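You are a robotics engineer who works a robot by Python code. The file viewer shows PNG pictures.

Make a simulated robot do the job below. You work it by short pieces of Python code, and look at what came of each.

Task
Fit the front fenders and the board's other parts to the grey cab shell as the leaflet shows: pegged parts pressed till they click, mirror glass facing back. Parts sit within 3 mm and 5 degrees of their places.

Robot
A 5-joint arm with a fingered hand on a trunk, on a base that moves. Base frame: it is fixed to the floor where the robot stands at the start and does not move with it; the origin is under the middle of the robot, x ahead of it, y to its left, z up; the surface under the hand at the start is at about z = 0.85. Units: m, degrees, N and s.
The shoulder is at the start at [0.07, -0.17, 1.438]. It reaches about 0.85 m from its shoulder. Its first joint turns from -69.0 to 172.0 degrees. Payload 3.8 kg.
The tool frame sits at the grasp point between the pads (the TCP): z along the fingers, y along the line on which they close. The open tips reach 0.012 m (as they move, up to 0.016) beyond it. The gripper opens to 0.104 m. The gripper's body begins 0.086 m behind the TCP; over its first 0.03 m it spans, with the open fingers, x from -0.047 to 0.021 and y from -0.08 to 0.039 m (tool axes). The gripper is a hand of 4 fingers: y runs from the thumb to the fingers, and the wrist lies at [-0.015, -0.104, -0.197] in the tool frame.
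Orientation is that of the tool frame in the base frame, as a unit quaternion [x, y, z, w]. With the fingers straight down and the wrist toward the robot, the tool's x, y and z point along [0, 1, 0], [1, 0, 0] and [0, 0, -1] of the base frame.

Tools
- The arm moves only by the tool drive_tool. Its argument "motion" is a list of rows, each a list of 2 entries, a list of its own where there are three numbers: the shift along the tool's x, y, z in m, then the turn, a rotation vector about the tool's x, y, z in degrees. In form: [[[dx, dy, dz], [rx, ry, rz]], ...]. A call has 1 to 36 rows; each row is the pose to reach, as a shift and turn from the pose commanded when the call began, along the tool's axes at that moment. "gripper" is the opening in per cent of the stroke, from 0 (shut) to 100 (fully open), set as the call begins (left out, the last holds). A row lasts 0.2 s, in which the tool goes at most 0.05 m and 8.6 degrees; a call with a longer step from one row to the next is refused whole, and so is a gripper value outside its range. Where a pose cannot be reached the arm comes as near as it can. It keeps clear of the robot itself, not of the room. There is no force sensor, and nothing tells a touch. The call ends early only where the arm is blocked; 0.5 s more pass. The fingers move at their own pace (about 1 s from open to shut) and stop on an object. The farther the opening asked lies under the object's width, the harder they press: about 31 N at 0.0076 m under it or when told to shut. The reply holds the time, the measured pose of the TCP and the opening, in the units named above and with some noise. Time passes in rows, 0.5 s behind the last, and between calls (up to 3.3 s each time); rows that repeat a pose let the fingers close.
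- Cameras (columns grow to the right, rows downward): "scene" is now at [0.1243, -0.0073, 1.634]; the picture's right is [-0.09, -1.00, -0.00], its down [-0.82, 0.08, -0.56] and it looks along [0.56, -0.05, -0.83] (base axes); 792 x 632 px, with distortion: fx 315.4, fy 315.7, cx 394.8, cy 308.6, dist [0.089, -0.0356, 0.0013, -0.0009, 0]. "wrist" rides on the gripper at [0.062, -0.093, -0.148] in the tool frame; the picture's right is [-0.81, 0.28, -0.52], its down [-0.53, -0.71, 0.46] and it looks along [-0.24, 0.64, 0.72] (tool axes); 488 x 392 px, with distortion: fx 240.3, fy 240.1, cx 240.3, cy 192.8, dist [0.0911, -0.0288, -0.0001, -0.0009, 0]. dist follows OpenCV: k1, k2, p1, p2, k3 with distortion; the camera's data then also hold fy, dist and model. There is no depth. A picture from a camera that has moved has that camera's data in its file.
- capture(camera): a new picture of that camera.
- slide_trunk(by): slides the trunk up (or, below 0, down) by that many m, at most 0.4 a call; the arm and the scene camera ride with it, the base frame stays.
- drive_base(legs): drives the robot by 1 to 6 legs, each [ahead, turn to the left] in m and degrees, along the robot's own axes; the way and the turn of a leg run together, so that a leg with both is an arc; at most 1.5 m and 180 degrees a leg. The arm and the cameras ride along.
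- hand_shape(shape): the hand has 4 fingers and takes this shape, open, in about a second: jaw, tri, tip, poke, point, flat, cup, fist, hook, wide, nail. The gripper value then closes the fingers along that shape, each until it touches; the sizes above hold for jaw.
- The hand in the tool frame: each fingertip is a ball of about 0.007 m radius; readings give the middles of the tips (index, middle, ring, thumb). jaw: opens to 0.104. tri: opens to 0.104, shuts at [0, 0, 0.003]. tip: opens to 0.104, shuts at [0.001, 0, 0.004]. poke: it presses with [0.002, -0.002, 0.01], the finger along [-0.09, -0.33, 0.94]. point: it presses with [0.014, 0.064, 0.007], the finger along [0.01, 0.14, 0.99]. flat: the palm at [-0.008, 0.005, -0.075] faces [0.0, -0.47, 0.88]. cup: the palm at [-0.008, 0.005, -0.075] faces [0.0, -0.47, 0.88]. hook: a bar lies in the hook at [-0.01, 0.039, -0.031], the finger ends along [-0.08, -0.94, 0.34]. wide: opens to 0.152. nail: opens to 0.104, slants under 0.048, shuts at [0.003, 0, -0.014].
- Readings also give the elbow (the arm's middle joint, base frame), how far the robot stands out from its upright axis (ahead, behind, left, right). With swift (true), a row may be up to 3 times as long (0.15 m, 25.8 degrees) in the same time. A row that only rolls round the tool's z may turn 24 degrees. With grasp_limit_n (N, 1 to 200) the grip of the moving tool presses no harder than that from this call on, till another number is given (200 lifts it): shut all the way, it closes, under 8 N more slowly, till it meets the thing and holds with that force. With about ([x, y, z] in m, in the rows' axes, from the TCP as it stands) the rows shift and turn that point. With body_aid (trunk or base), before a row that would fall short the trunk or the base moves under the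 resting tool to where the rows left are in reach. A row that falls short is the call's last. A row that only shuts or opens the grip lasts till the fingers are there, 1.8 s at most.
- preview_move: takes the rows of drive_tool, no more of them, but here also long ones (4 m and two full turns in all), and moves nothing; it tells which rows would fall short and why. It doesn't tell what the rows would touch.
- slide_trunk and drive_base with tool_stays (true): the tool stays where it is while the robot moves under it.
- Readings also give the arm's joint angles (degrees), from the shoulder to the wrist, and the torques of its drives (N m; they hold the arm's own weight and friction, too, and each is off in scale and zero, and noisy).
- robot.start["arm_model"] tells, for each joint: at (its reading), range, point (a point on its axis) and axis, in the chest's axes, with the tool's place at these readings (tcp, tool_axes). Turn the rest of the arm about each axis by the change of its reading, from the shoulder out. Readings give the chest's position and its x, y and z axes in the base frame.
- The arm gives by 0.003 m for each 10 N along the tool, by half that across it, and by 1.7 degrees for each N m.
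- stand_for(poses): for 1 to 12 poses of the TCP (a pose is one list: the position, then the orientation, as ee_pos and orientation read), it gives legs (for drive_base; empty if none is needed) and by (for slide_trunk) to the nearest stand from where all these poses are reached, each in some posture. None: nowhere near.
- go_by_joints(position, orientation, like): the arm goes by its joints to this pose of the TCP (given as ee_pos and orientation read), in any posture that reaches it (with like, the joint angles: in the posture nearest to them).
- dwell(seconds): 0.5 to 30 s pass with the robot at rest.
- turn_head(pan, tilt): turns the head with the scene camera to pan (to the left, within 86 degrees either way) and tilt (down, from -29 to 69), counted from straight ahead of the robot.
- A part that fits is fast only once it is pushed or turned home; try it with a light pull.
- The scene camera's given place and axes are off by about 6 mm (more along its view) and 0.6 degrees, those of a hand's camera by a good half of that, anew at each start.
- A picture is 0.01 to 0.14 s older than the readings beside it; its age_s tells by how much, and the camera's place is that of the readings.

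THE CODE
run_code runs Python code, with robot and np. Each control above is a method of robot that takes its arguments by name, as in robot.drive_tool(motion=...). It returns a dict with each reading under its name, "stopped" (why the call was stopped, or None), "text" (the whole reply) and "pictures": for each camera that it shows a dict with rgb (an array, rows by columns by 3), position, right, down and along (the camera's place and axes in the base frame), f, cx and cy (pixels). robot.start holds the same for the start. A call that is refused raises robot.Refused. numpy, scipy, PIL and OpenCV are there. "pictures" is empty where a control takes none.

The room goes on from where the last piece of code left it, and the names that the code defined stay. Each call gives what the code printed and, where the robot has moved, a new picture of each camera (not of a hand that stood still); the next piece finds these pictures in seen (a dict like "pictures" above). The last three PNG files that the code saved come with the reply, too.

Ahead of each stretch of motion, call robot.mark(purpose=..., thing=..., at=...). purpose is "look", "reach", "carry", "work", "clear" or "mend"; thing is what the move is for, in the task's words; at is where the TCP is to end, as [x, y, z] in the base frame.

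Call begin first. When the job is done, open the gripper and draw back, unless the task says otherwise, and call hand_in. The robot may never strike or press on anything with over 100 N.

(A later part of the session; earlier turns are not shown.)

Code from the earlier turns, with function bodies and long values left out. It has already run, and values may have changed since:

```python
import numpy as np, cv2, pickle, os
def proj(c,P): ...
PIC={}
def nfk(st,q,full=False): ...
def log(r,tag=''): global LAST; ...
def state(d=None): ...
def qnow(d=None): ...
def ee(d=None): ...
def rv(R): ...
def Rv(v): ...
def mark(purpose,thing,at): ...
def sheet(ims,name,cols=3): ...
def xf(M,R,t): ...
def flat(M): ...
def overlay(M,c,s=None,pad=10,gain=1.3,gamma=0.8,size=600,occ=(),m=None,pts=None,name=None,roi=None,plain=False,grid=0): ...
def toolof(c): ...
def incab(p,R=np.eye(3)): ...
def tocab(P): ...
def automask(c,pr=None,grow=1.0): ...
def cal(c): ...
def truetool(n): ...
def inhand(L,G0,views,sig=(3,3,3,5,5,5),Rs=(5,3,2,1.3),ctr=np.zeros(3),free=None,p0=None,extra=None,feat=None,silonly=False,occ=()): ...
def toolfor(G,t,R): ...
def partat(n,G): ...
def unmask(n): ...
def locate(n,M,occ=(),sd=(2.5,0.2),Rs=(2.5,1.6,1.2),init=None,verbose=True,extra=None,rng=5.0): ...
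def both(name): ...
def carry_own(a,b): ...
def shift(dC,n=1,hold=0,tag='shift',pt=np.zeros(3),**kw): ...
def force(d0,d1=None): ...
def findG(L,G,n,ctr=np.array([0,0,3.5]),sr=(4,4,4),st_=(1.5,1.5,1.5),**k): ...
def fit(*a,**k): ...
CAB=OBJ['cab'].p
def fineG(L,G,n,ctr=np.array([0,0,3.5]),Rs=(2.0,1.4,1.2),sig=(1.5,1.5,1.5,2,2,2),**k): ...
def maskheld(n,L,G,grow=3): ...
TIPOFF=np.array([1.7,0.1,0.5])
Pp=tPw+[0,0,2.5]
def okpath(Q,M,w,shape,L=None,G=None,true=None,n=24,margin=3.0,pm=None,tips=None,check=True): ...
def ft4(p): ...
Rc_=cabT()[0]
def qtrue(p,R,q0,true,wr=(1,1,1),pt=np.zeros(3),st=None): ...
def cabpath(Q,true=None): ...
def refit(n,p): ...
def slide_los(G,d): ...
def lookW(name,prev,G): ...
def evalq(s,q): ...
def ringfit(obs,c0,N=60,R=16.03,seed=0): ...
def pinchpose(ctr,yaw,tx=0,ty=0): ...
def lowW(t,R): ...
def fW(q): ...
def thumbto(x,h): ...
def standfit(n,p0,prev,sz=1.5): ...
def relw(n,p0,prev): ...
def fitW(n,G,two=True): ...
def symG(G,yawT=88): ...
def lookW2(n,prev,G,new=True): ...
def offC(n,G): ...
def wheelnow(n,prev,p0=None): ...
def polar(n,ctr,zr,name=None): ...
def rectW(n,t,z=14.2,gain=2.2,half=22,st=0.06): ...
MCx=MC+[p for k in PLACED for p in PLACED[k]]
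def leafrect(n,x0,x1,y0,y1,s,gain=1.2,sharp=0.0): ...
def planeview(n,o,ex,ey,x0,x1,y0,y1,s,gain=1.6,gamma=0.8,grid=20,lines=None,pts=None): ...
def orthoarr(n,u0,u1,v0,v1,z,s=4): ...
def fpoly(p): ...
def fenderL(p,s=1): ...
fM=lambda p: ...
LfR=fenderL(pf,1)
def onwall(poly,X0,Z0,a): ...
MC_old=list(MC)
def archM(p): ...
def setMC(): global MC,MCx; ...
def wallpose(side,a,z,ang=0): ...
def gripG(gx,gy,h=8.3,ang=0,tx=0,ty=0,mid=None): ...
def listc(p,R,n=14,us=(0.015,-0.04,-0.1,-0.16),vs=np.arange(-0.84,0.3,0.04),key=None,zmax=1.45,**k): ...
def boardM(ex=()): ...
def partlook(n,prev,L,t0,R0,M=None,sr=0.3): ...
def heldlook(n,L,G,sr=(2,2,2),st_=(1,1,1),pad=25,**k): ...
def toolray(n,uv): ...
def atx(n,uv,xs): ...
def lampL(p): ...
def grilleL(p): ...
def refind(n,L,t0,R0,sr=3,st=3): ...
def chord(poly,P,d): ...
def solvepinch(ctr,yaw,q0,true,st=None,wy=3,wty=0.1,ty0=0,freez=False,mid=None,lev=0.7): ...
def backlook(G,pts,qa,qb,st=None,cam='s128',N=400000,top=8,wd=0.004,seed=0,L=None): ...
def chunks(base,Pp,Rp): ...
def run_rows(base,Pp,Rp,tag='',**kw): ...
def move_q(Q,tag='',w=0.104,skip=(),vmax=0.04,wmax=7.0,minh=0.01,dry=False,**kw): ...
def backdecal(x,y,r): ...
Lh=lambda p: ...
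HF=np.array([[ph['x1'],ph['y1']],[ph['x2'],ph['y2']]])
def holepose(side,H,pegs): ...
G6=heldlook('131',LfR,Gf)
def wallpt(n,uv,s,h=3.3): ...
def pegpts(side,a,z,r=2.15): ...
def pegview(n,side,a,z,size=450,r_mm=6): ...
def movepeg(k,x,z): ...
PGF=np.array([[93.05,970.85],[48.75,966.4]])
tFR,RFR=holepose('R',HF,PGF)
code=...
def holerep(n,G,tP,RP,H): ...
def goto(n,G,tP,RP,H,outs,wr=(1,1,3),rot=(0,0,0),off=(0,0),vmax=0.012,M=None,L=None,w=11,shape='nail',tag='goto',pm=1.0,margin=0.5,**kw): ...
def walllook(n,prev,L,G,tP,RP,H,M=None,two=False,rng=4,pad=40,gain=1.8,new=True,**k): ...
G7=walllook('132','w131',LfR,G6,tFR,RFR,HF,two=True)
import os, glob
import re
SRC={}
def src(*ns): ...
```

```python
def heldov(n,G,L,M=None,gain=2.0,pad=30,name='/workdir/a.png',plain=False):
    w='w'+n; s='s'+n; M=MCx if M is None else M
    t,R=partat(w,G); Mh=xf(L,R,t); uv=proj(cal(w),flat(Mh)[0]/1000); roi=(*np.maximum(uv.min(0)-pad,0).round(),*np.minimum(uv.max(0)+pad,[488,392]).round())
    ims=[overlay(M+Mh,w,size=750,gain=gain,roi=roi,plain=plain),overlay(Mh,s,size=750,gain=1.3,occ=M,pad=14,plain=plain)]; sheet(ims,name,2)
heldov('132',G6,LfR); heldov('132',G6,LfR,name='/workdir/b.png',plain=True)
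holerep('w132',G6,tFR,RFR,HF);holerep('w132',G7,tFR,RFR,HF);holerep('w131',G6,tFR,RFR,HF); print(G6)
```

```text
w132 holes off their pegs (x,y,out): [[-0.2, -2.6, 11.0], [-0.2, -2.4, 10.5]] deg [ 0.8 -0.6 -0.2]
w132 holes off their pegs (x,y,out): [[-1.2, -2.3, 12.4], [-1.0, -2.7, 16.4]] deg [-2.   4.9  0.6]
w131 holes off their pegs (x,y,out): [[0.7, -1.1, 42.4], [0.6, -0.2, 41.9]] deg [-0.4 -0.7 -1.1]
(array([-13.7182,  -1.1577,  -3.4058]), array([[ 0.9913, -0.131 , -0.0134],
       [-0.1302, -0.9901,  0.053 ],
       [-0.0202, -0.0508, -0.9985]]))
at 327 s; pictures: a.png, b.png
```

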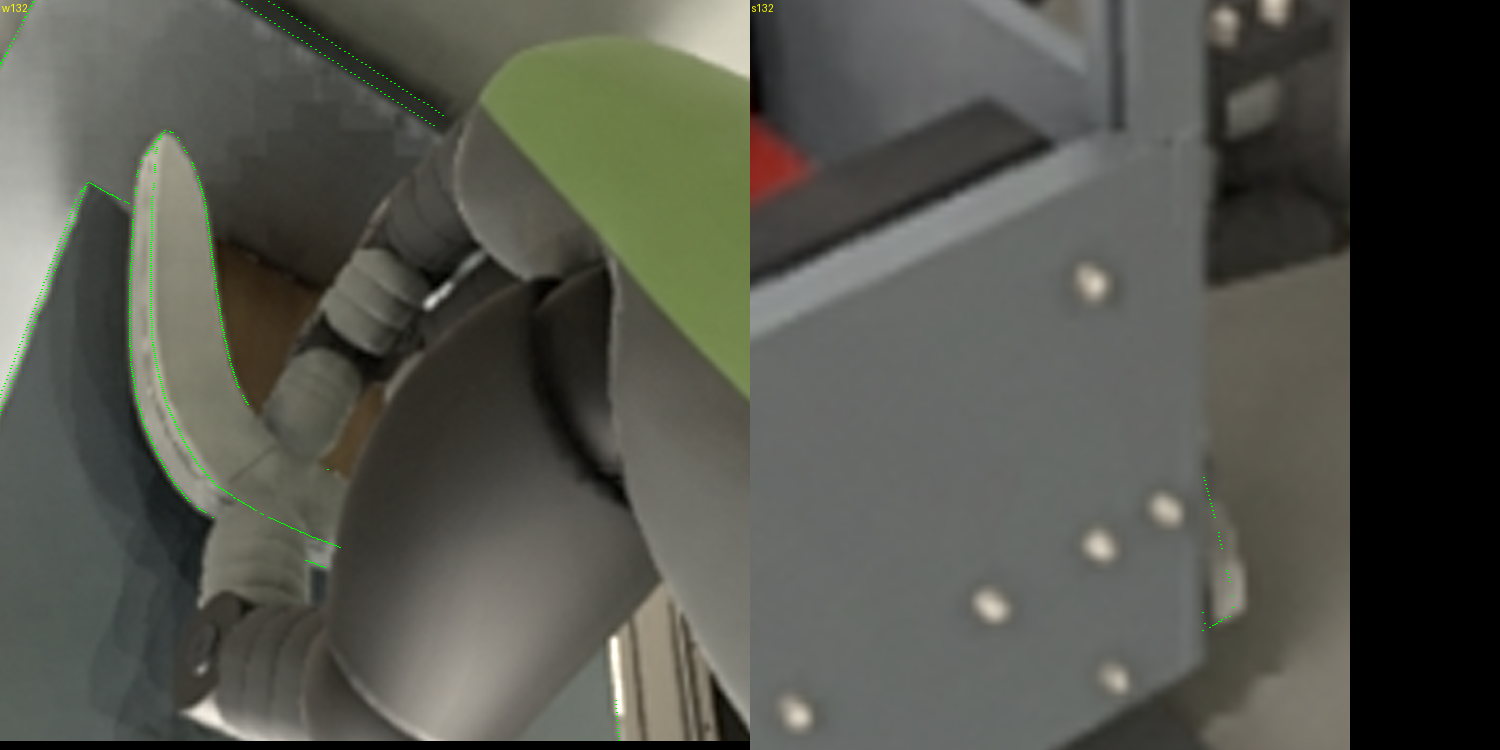

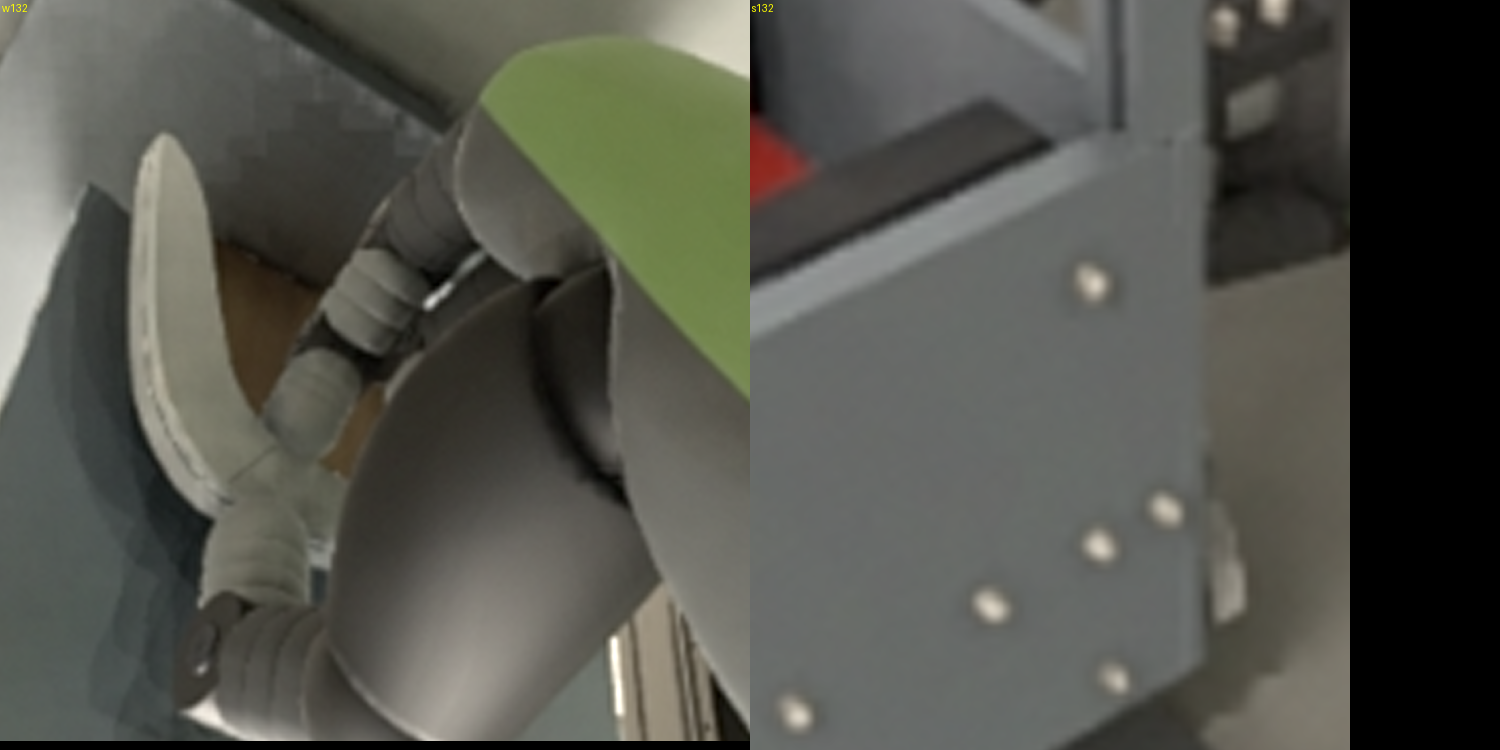

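```python
for n in ('w129','w130','w131','w132'):
    if n in PIC and PIC[n].get('own') is not None:
        d=PIC[n]['read']; pt,Rt=truetool(n); pf,Rf=nfk(state(d),qnow(d)); pe,Re=ee(d); print(n,'true',(pt*1000).round(1),'true-fk',((pt-pf)*1000).round(1),rv(Rt@Rf.T).round(2),'true-ee',((pt-pe)*1000).round(1),rv(Rt@Re.T).round(2))
G7=fineG(LfR,G6,'w132',ctr=np.array([0,0,4.]),silonly=True,sig=(1,1,1,1,1,2))
maskheld('w132',LfR,G7); locate('w132',MCx,init=PIC['w132']['own'],rng=0); 
holerep('w132',G7,tFR,RFR,HF)
im=overlay(MCx,'w132',size=1400,gain=1.8,roi=(0,0,488,392),m=fit.ms[0]); im.save('/workdir/a.png'); unmask('w132')
```

```text
w129 true [745.1 -53.1 863.3] true-fk [-0.8 -0.6  0.5] [-0.04  0.05 -0.01] true-ee [-2.3  0.2 -0.3] [ 0.03 -0.01  0.04]
w130 true [ 328.4 -110.7 1444.7] true-fk [ 0. -0.  0.] [-0.03  0.05 -0.02] true-ee [-0.9 -0.4 -0.8] [-0.06  0.02 -0.11]
w131 true [ 511.7 -707.2  968.5] true-fk [-1.8 -1.1 -3.8] [ 0.06 -0.05  0.06] true-ee [-2.  -0.3 -2.6] [-0.04 -0.01  0.1 ]
w132 true [ 511.1 -675.8  967. ] true-fk [-1.5 -1.7 -3.4] [-0.07 -0.12  0.09] true-ee [-2.3  0.1 -2.4] [-0.1  -0.11  0.04]
tx=-0.15(0.32) ty=0.11(0.49) tz=0.15(0.64) rx=0.05(0.63) ry=-0.09(0.75) rz=-0.10(0.37)
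   w132:n88/0.16
   change in hand: at ctr [-0.2  0.1  0.2] deg [ 0.1 -0.1 -0.1]
w132 n 1847 mad 0.23 true-cam [-1.5 -1.7 -3.4] [-0.08 -0.06  0.13] true-ee [-2.3  0.1 -2.4] true-fk [-1.5 -1.7 -3.4]
w132 holes off their pegs (x,y,out): [[-0.4, -2.7, 10.8], [-0.4, -2.6, 10.4]] deg [ 0.8 -0.5 -0.1]
at 327 s; pictures: a.png
```

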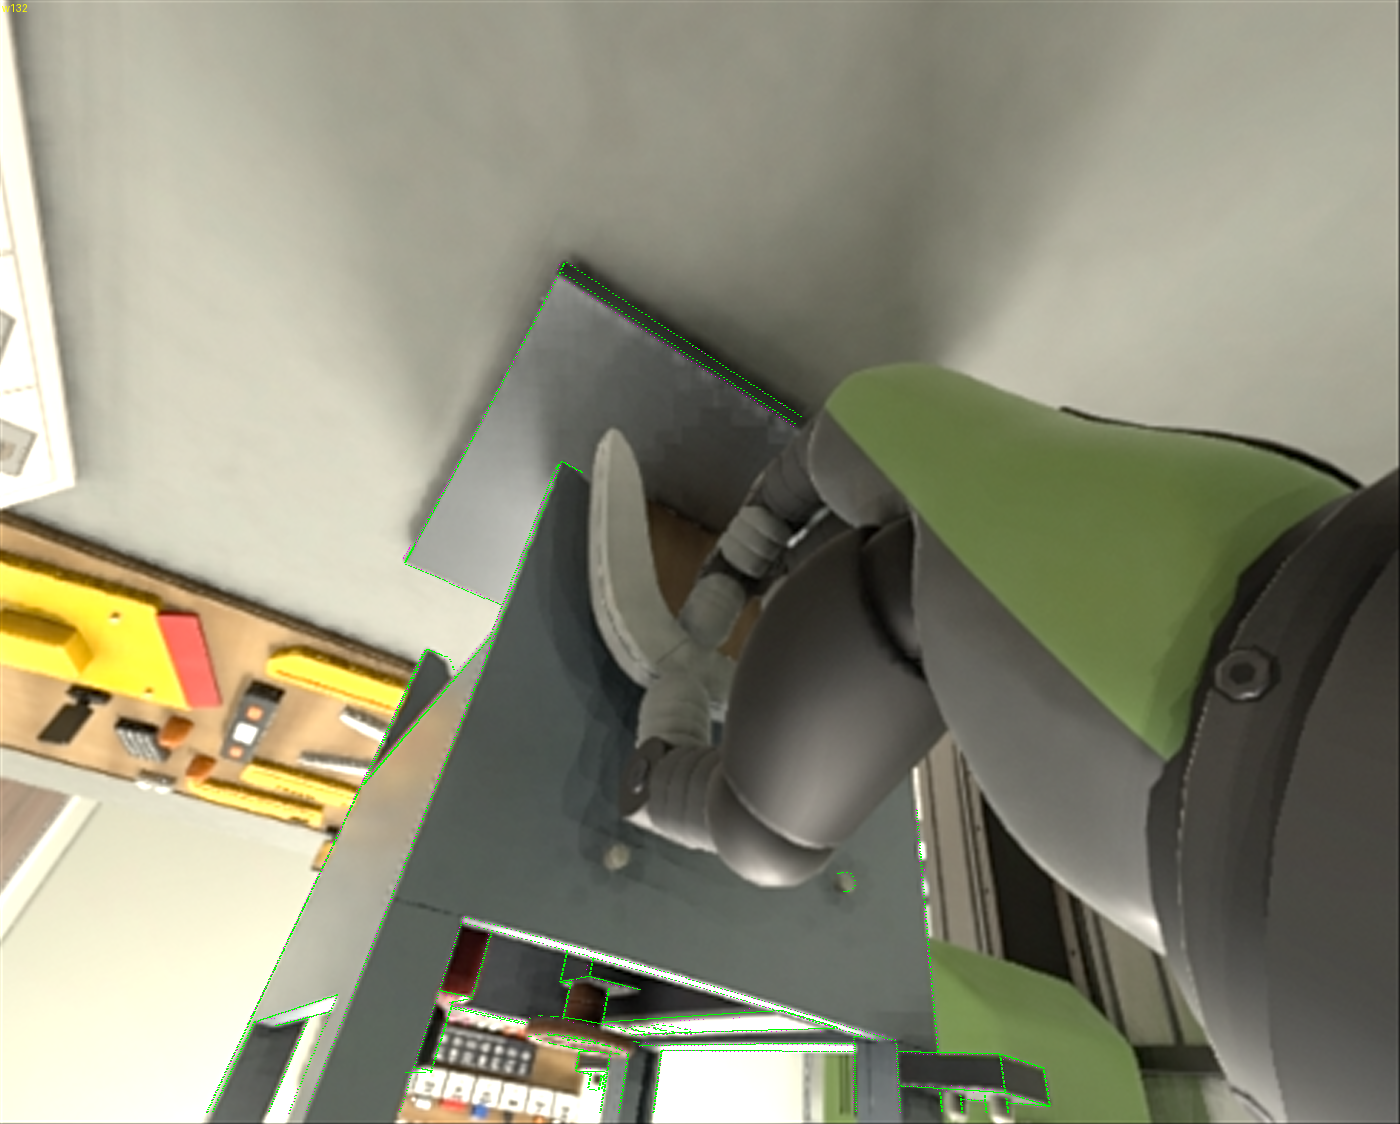

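```python
mark('carry','right front fender',(tFR/1000))
r=goto('w132',G7,tFR,RFR,HF,[9,7],rot=(0,-1.5,0),M=MCx,L=LfR)
def walllook2(n,prev,L,G,tP,RP,H,M=None,sig=(1,1,1,1,1,2),silonly=True,rng=3,new=True,gain=2.0,scene=True):
    if new: both(n)
    w='w'+n; M=MCx if M is None else M; PIC[w]['own']=carry_own(prev,w)
    G2=fineG(L,G,w,ctr=np.array([0,0,4.]),silonly=silonly,sig=sig); maskheld(w,L,G2); locate(w,M,init=carry_own(prev,w),rng=rng); unmask(w); holerep(w,G2,tP,RP,H)
    if scene:
        s='s'+n; maskheld(s,L,G2,grow=2); locate(s,M,rng=3,verbose=False); automask(PIC[s],toolof(PIC[w]),grow=-1)
    heldov(n,G2,L,M,gain=gain); return G2
G8=walllook2('133','w132',LfR,G7,tFR,RFR,HF)
```

```text
left over (part axes) [ 1.   0.7 -0.1]
room {'index': (9.1, 1.0), 'middle': (19.7, 1.0), 'thumb': (8.0, 1.0), 'part': (5.1, 1.0)} qm 24.6
[1] rows {'hand': 0.101, 'at': 0.0, 'arm': 0.09, 'self': 0.27, 'qm': 24.6} every row is in reach
t 328.1 stop None | st [ 0.0159 -0.3572  5.093   1.0752] q [ -38.1  122.7   73.1   84.9 -111.5] 
  tcp [ 0.5141 -0.6717  0.9735] y [-0.1386 -0.0366 -0.9897] z [ 0.0043  0.9993 -0.0376] w 0.0101 nail
tx=-1.07(0.33) ty=1.04(0.51) tz=-0.12(0.64) rx=2.22(0.61) ry=-0.79(0.75) rz=-2.29(0.37)
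   w133:n87/0.15
   change in hand: at ctr [-1.1  1.  -0.1] deg [ 2.2 -0.8 -2.3]
w133 n 1927 mad 0.23 true-cam [-1.5 -1.6 -3.4] [-0.03 -0.1   0.05] true-ee [-2.2 -0.  -3.4] true-fk [-1.5 -1.6 -3.4]
w133 holes off their pegs (x,y,out): [[-0.9, -0.8, 7.0], [-0.7, -2.4, 6.7]] deg [3.1 0.  2.1]
at 328 s; pictures: scene, wrist, a.png
```

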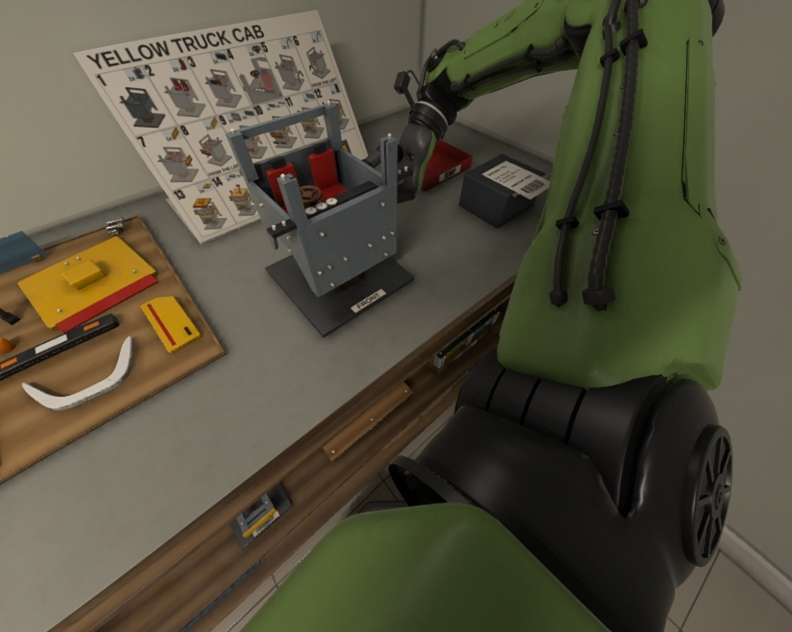

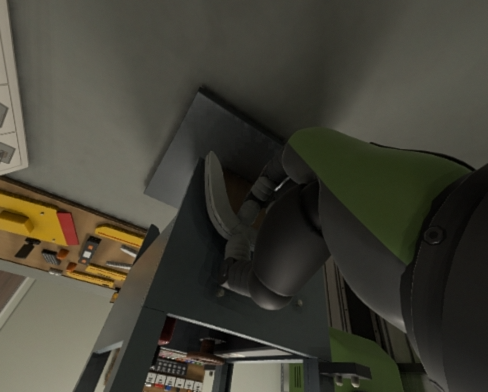

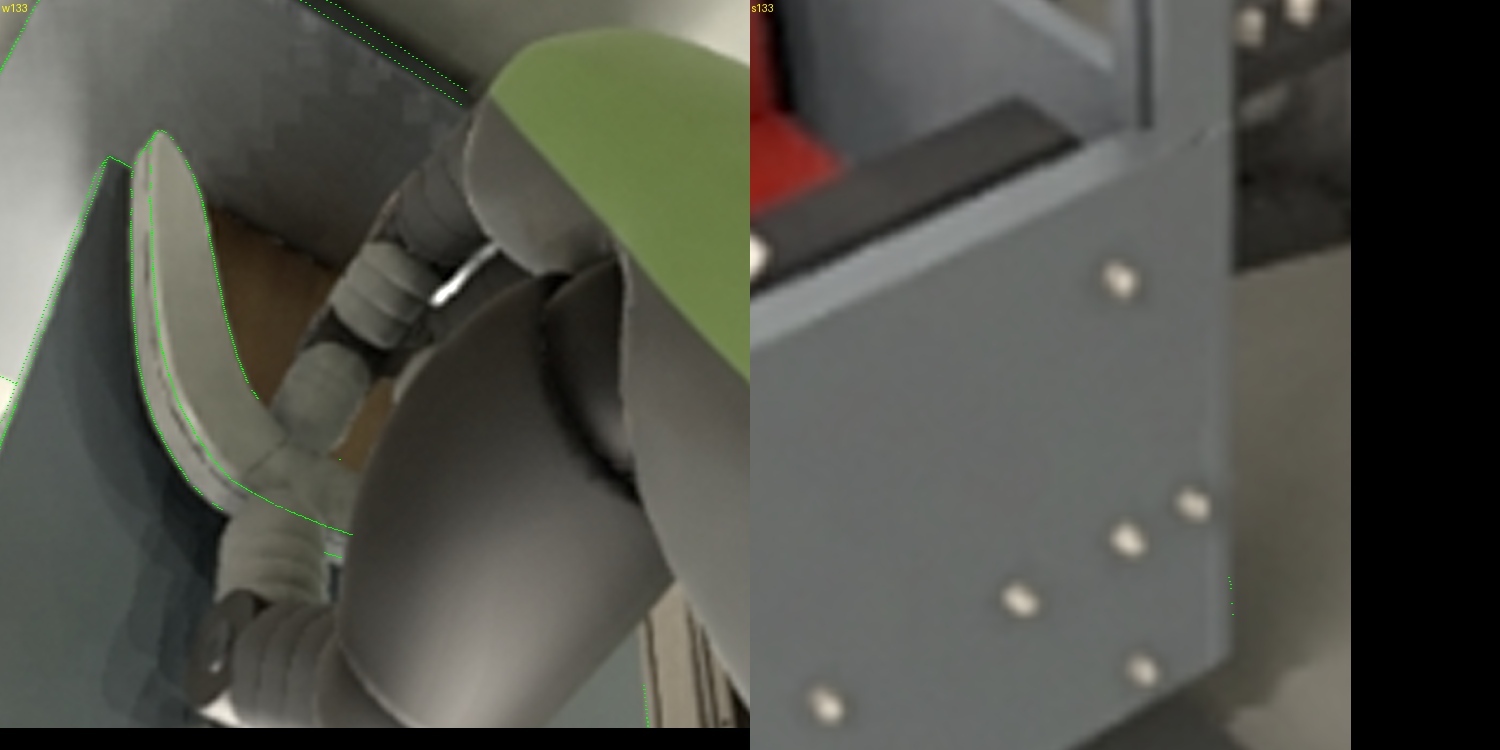

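```python
ims=[overlay(xf(LfR,*partat(n,G7)[::-1]),n,size=660,gain=2.2,roi=(195,140,285,275)) for n in ('w131','w132','w133')]
sheet(ims,'/workdir/a.png',3)
for n in ('w131','w132','w133'): print(n,(np.array(PIC[n]['read']['fingertips'])*1000).round(1)[[0,3]].tolist(),PIC[n]['read'].get('time'))
print(LAST.keys())
```

```text
w131 [[3.5, 10.9, -13.1], [3.5, -15.5, -13.4]] None
w132 [[3.5, 10.9, -13.1], [3.5, -15.5, -13.4]] None
w133 [[3.5, 10.9, -13.1], [2.6, -14.3, -14.4]] None
dict_keys(['stopped', 'text', 't', 'ee_pos', 'orientation', 'gripper_width', 'shape', 'fingertips', 'joint angles', 'joint torques', 'elbow', "joints allow a turn about the tool's z of", 'trunk travel left (down, up)', 'robot x, y, heading', 'stands out', 'chest position', 'chest axes', 'head pan, tilt', 'tag'])
at 328 s; pictures: a.png
```

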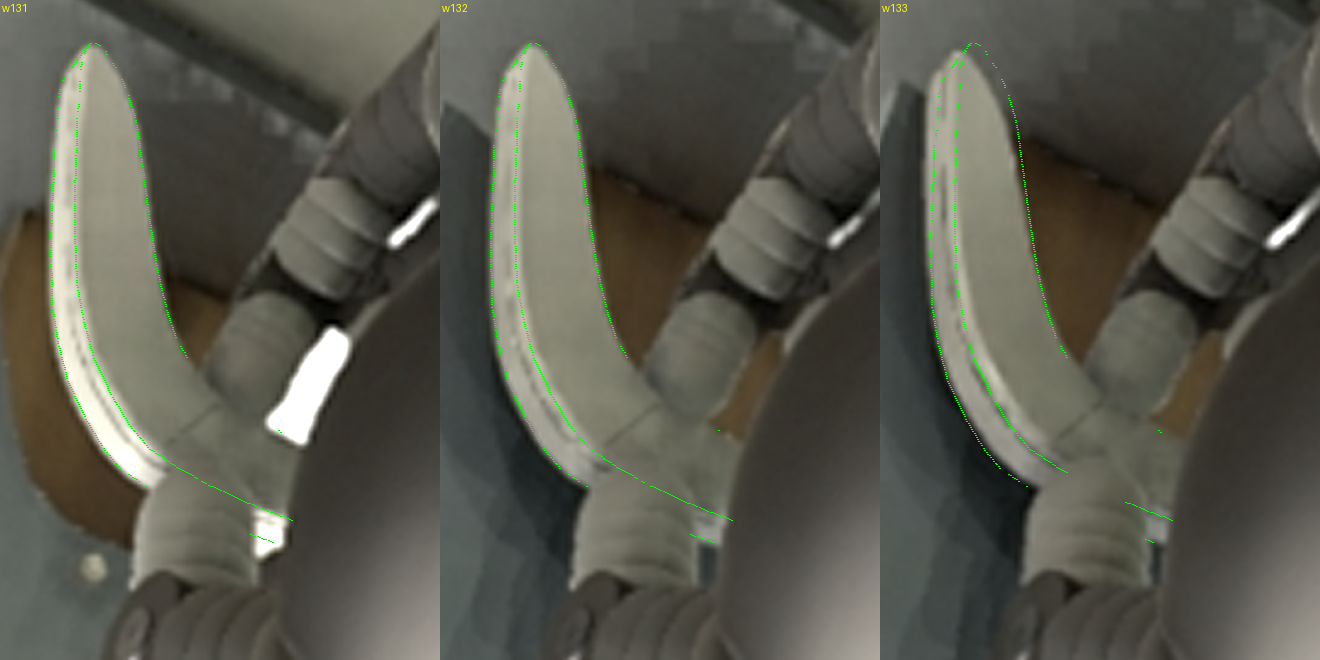

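```python
src('force','pegview','planeview'); print(force(PIC['w132']['read'])); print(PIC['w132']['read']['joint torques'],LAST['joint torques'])
for n in ('w132','w133'):
    G=G7 if n=='w132' else G8
    tp=np.array(PIC[n]['read']['fingertips'])*1000+TIPOFF
    print(n,'tips in part frame',((tp[[0,3]]-G[0])@G[1]).round(1).tolist())
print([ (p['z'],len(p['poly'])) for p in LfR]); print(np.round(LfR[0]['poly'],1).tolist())
```

```text
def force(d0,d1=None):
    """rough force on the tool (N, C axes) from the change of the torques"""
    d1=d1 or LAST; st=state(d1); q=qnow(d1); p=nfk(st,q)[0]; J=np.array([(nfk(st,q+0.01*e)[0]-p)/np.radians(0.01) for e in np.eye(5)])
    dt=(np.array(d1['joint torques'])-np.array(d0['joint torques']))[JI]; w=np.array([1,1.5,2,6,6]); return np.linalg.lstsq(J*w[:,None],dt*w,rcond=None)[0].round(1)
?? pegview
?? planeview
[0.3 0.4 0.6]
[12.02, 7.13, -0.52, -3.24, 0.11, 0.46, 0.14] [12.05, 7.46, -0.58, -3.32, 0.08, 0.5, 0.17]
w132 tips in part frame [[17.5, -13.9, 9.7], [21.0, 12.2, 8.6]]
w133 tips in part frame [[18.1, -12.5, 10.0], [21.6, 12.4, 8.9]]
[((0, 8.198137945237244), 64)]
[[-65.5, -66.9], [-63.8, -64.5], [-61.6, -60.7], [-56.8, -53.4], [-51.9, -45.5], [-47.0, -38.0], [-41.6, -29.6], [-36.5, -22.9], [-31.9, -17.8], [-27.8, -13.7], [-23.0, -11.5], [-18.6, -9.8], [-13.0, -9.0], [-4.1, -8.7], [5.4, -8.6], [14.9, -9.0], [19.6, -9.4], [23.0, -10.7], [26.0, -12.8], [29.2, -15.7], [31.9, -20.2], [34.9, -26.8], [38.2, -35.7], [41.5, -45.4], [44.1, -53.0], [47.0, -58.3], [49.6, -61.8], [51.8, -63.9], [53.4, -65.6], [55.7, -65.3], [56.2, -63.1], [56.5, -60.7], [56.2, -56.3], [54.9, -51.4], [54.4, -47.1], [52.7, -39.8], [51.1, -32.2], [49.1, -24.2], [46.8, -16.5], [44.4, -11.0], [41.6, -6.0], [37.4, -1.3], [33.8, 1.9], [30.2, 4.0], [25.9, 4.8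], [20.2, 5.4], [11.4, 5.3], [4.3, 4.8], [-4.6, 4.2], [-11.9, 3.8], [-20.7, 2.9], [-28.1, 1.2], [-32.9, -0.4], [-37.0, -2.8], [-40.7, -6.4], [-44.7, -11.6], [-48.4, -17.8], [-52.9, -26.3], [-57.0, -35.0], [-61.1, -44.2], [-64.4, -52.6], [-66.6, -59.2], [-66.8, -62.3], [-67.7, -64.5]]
at 328 s; pictures: none, as the robot has not moved
```

```python
r=goto('w133',G8,tFR,RFR,HF,[6.3],rot=(0,-1,0),M=MCx,L=LfR)
G9=walllook2('134','w133',LfR,G8,tFR,RFR,HF); print((np.array(LAST['fingertips'])*1000).round(1)[[0,3]].tolist())
```

```text
left over (part axes) [ 1.9  1.1 -0.2]
room {'index': (7.8, 0.91), 'middle': (18.1, 1.0), 'thumb': (7.2, 0.96), 'part': (3.7, 0.0)} qm 22.9
[1] rows {'hand': 0.106, 'at': 0.0, 'arm': 0.086, 'self': 0.267, 'qm': 22.9} every row is in reach
t 328.8 stop None | st [ 0.0158 -0.3575  5.0983  1.0752] q [ -38.8  123.9   72.3   86.  -109.9] 
  tcp [ 0.5154 -0.6722  0.9736] y [-0.1737 -0.0525 -0.9834] z [ 0.0002  0.9986 -0.0534] w 0.0101 nail
tx=-0.06(0.33) ty=0.11(0.51) tz=0.03(0.64) rx=0.25(0.63) ry=-0.13(0.76) rz=0.01(0.38)
   w134:n86/0.15
   change in hand: at ctr [-0.1  0.1  0. ] deg [ 0.2 -0.1  0. ]
w134 n 1934 mad 0.24 true-cam [-1.4 -1.5 -3.3] [-0.04 -0.11  0.08] true-ee [-2.5  1.  -2.7] true-fk [-1.4 -1.5 -3.3]
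w134 holes off their pegs (x,y,out): [[0.1, -0.0, 6.4], [0.1, -0.1, 6.3]] deg [2.4 0.  0.1]
[[3.5, 10.9, -13.1], [1.7, -14.6, -15.1]]
at 329 s; pictures: scene, wrist, a.png
```

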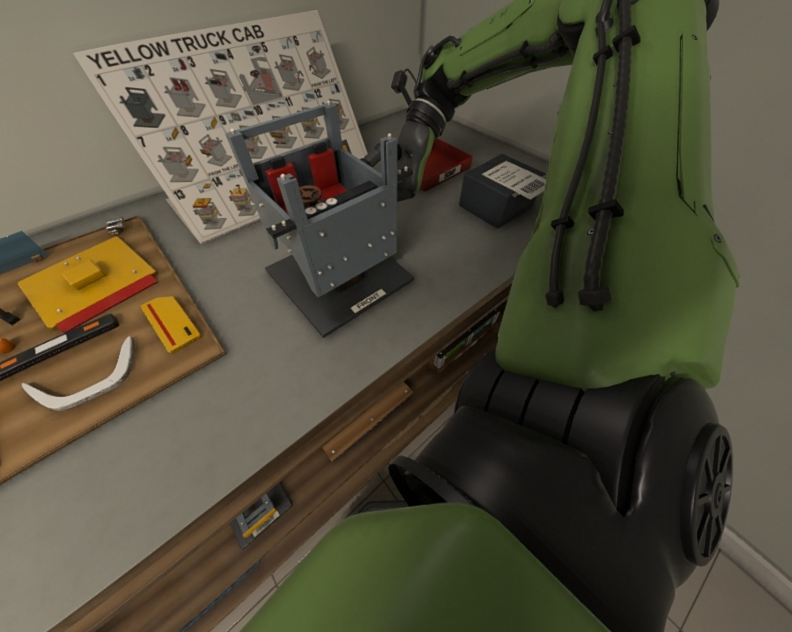

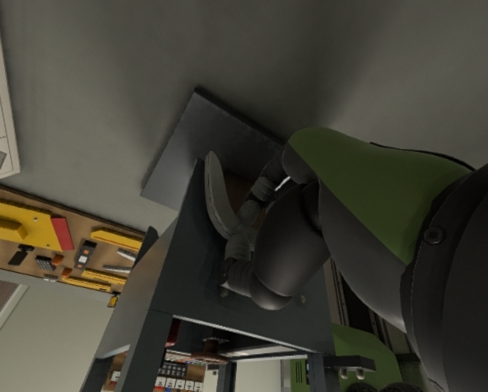

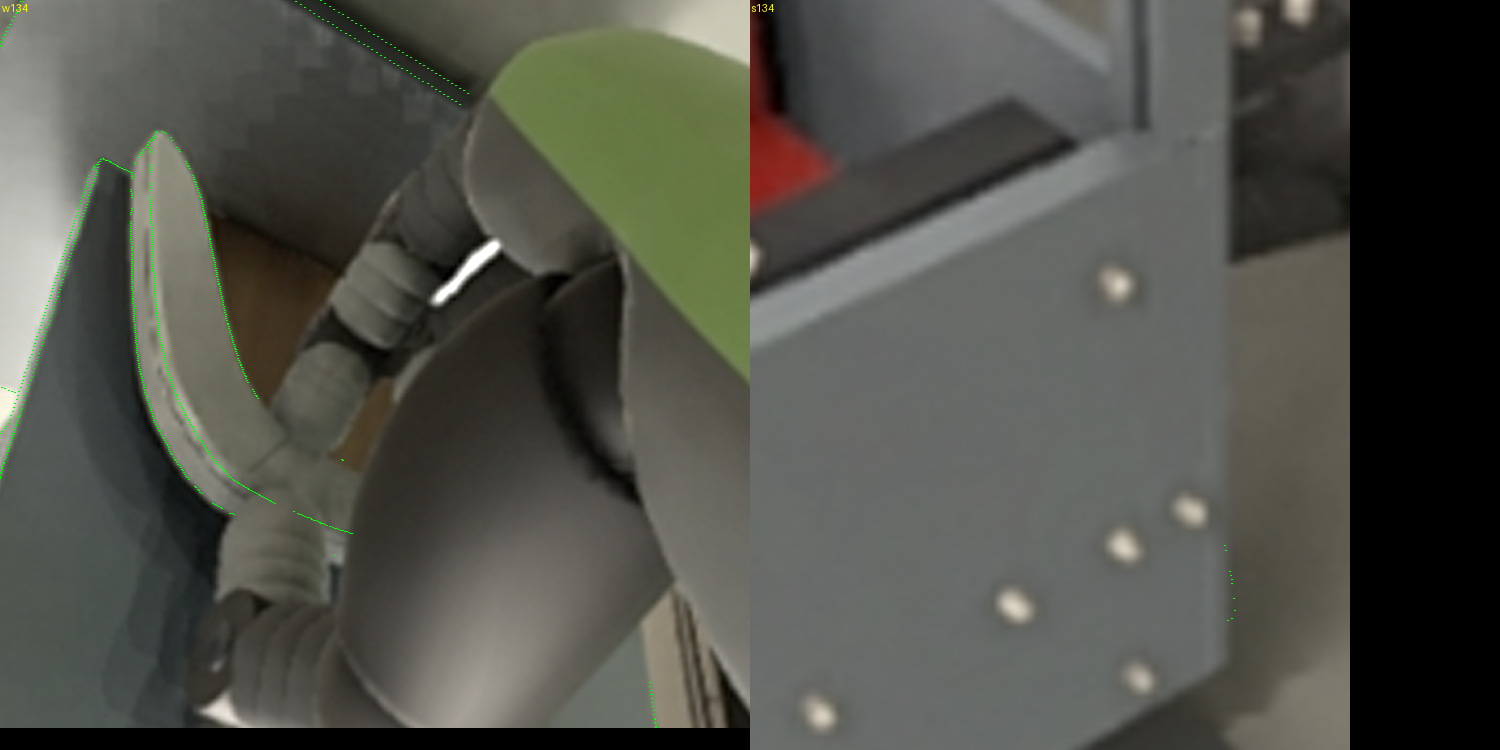

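```python
Pp=incab(np.array([[97.7,-74.9,1010.8],[97.7,-80.2,1010.8]])) if 'incab' in globals() else None
print(Pp)
ims=[overlay(MCx,n,size=660,gain=2.4,roi=(195,240,285,330),pts=Pp) for n in ('w132','w133','w134')]
sheet(ims,'/workdir/a.png',3)
for n in ('w132','w133','w134'):
    pt,Rt=truetool(n); print(n,'peg in tool',((Pp-pt*1000)@Rt).round(1).tolist())
print(TIPOFF, force(PIC['w132']['read']))
```

```text
Traceback (most recent call last):
  File "code309", line 1, in <module>
    Pp=incab(np.array([[97.7,-74.9,1010.8],[97.7,-80.2,1010.8]])) if 'incab' in globals() else None
       ~~~~~^^^^^^^^^^^^^^^^^^^^^^^^^^^^^^^^^^^^^^^^^^^^^^^^^^^^^
ValueError: matmul: Input operand 1 has a mismatch in its core dimension 0, with gufunc signature (n?,k),(k,m?)->(n?,m?) (size 2 is different from 3)
at 329 s; pictures: none, as the robot has not moved
```

```python
src('incab','tocab')
Pp=np.array([incab(np.array(x)) for x in [[97.7,-74.9,1010.8],[97.7,-80.2,1010.8]]])
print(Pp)
ims=[overlay(MCx,n,size=660,gain=2.4,roi=(195,240,285,330),pts=Pp) for n in ('w132','w133','w134')]
sheet(ims,'/workdir/a.png',3)
for n in ('w132','w133','w134'):
    pt,Rt=truetool(n); print(n,'peg in tool',((Pp-pt*1000)@Rt).round(1).tolist())
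print(TIPOFF, force(PIC['w132']['read']))
```

```text
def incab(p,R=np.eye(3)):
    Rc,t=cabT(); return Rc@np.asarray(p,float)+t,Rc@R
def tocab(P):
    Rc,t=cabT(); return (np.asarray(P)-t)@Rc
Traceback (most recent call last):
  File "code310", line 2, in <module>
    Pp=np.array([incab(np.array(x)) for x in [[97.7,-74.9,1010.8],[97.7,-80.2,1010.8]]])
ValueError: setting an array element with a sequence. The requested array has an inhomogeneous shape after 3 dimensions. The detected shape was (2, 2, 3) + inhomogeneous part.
at 329 s; pictures: none, as the robot has not moved
```

```python
def cabP(X): return np.array([incab(x)[0] for x in np.atleast_2d(X)])
Pp=cabP([[97.7,-74.9,1010.8],[97.7,-80.2,1010.8]])
print(Pp)
ims=[overlay(MCx,n,size=660,gain=2.4,roi=(195,240,285,330),pts=Pp) for n in ('w132','w133','w134')]
sheet(ims,'/workdir/a.png',3)
for n in ('w132','w133','w134'):
    pt,Rt=truetool(n); print(n,'peg in tool',((Pp-pt*1000)@Rt).round(1).tolist())
print(TIPOFF, force(PIC['w132']['read']))
```

```text
[[ 517.61   -668.4379 1010.8   ]
 [ 517.5513 -673.7375 1010.8   ]]
w132 peg in tool [[0.3, -44.5, 5.7], [0.3, -44.3, 0.4]]
w133 peg in tool [[0.0, -41.2, 1.7], [0.0, -41.0, -3.6]]
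w134 peg in tool [[-2.3, -40.2, 0.6], [-2.3, -39.9, -4.7]]
[1.7 0.1 0.5] [-1.8 -2.2 -0.6]
at 329 s; pictures: a.png
```

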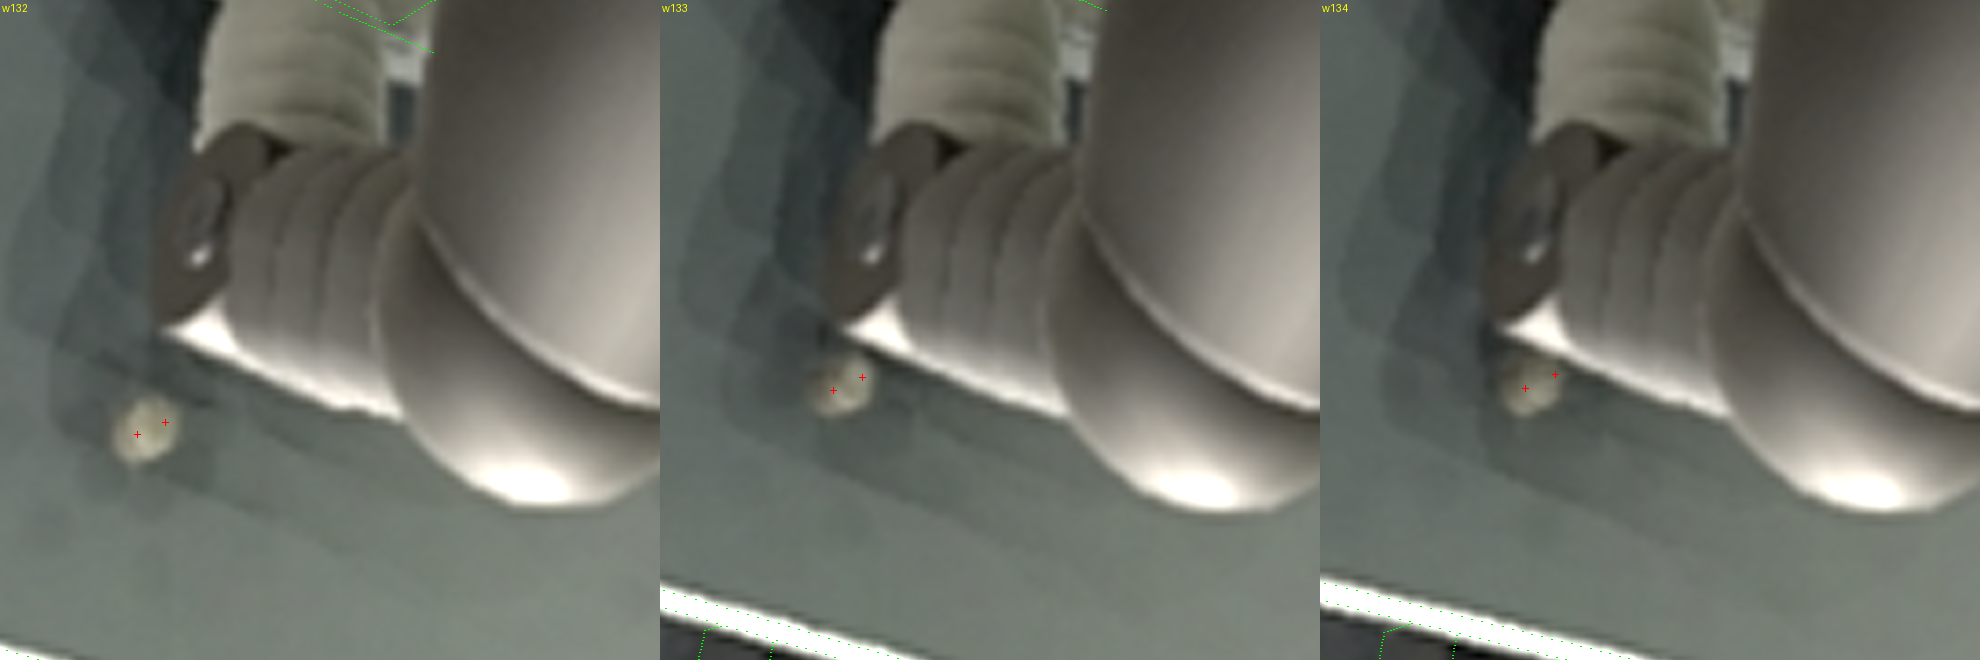

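```python
mark('work','right front fender',(tFR/1000))
d0=LAST.copy()
r=goto('w134',G9,tFR,RFR,HF,[5,3.5,2.0],rot=(0,-1,0),M=None,L=LfR,vmax=0.002)
print(force(d0))
G10=walllook2('135','w134',LfR,G9,tFR,RFR,HF,sig=(1.5,1.5,1.5,2,2,2)); print((np.array(LAST['fingertips'])*1000).round(1)[[0,3]].tolist())
```

```text
left over (part axes) [ 2.1  1.3 -0.2]
[4] rows {'hand': 0.11, 'at': 0.0, 'arm': 0.084, 'self': 0.266, 'qm': 22.6} every row is in reach
t 329.9 stop None | st [ 0.0159 -0.3576  5.0877  1.0752] q [ -38.6  124.2   73.    85.6 -109.4] 
  tcp [ 0.5144 -0.6667  0.9735] y [-0.1827 -0.0567 -0.9815] z [-0.0004  0.9983 -0.0576] w 0.0102 nail
[ 0.3  2.3 -0.6]
tx=1.13(0.42) ty=-1.10(0.66) tz=-0.59(0.82) rx=0.46(0.82) ry=-0.05(0.89) rz=-0.31(0.46)
   w135:n91/0.18
   change in hand: at ctr [ 1.1 -1.1 -0.6] deg [ 0.5 -0.  -0.3]
w135 n 1975 mad 0.25 true-cam [-1.6 -1.3 -3.7] [ 0.01 -0.06  0.11] true-ee [-1.8 -0.8 -2.8] true-fk [-1.6 -1.3 -3.7]
w135 holes off their pegs (x,y,out): [[1.0, 0.6, 3.3], [1.0, 0.7, 3.1]] deg [ 2.7  0.1 -0. ]
[[4.7, 11.5, -13.8], [3.3, -14.0, -14.0]]
at 330 s; pictures: scene, wrist, a.png
```

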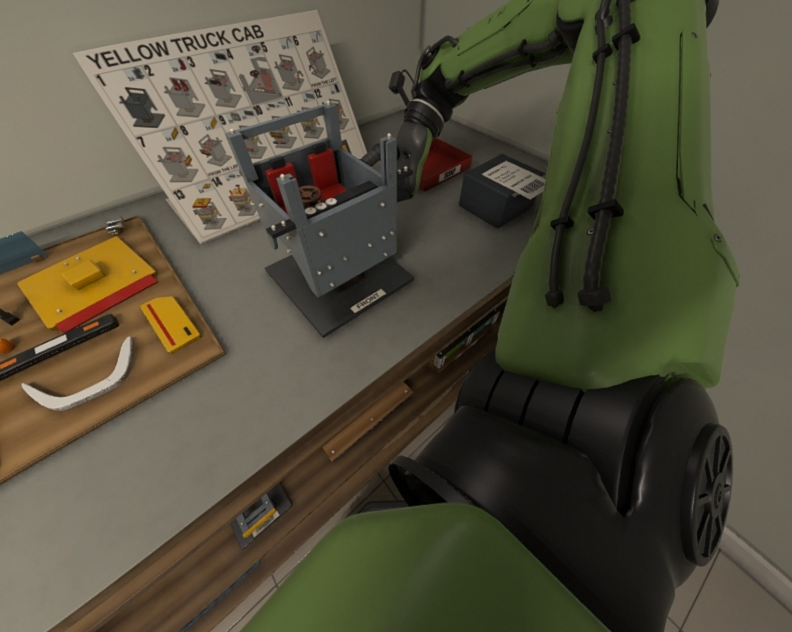

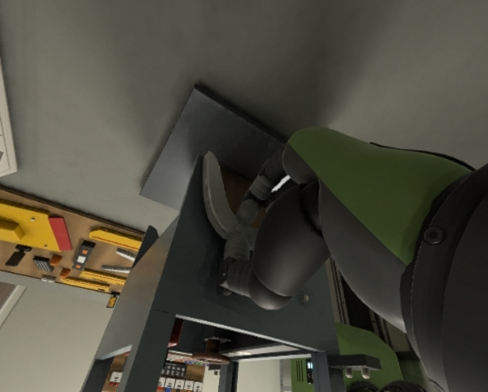

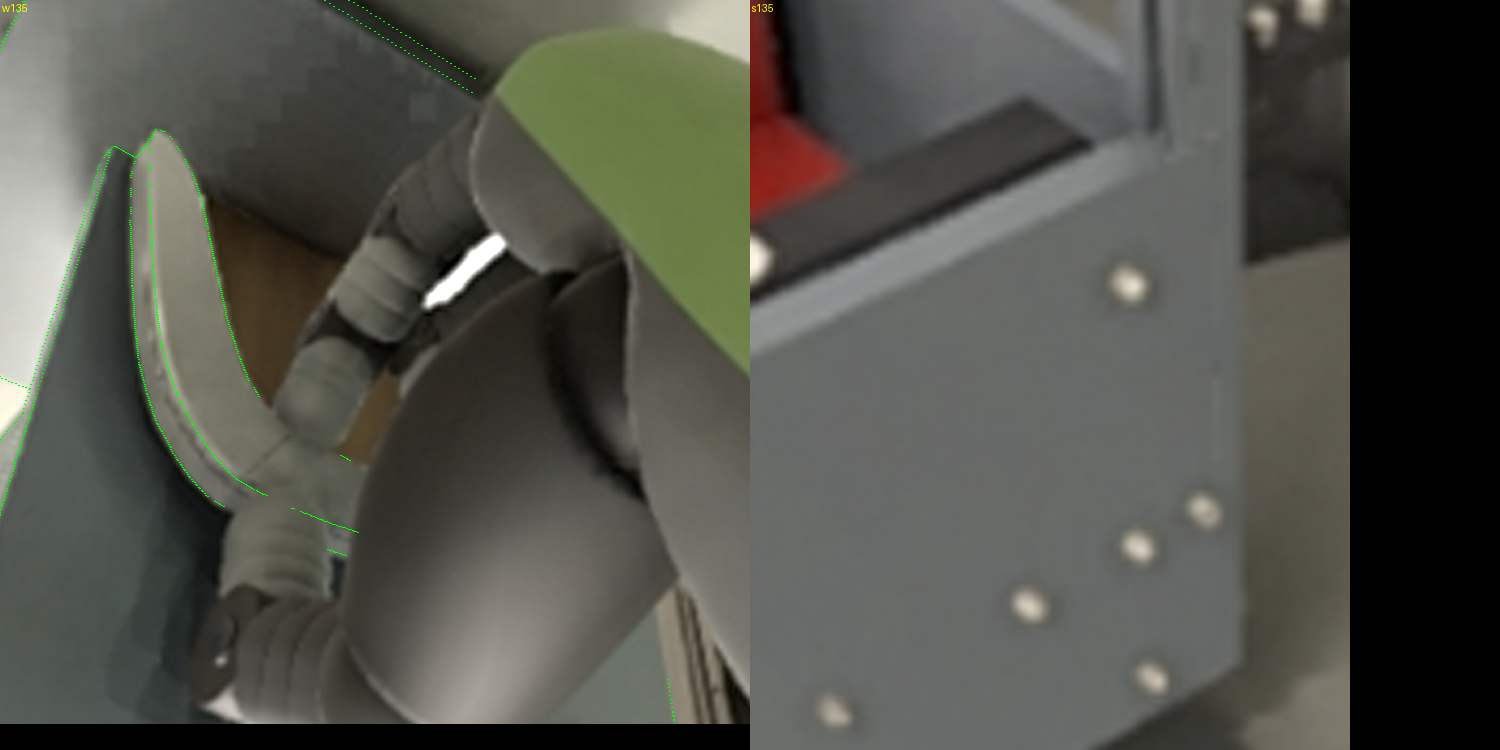

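```python
src('shift')
r=shift(np.array([0,2.5,0]),2,pt=(G10[0]+G10[1]@np.r_[np.mean(HF,0),0])/1000)
print(force(d0))
G11=walllook2('136','w135',LfR,G10,tFR,RFR,HF,sig=(1.5,1.5,1.5,2,2,2)); print((np.array(LAST['fingertips'])*1000).round(1)[[0,3]].tolist())
```

```text
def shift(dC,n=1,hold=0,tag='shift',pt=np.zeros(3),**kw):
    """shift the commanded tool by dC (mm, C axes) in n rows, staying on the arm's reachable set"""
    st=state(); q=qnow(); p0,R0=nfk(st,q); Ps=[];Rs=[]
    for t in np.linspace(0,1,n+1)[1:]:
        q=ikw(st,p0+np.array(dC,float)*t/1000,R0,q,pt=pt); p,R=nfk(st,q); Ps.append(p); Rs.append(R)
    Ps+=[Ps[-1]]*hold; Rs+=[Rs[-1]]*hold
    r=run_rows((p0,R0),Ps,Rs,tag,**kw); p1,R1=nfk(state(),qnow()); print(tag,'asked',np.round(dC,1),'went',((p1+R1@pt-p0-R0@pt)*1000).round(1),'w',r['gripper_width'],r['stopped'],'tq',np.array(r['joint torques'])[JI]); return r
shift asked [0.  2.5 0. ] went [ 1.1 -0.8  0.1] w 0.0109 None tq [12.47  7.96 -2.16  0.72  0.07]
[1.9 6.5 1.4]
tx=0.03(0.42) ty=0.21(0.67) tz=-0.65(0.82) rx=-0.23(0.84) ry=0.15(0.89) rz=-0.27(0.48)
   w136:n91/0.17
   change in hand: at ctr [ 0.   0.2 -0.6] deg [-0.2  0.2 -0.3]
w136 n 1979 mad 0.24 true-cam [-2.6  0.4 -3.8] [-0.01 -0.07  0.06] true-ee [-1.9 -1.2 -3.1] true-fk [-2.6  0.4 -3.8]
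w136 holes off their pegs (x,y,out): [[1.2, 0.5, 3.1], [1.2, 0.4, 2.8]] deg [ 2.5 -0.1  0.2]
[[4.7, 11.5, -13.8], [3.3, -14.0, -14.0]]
at 331 s; pictures: scene, wrist, a.png
```

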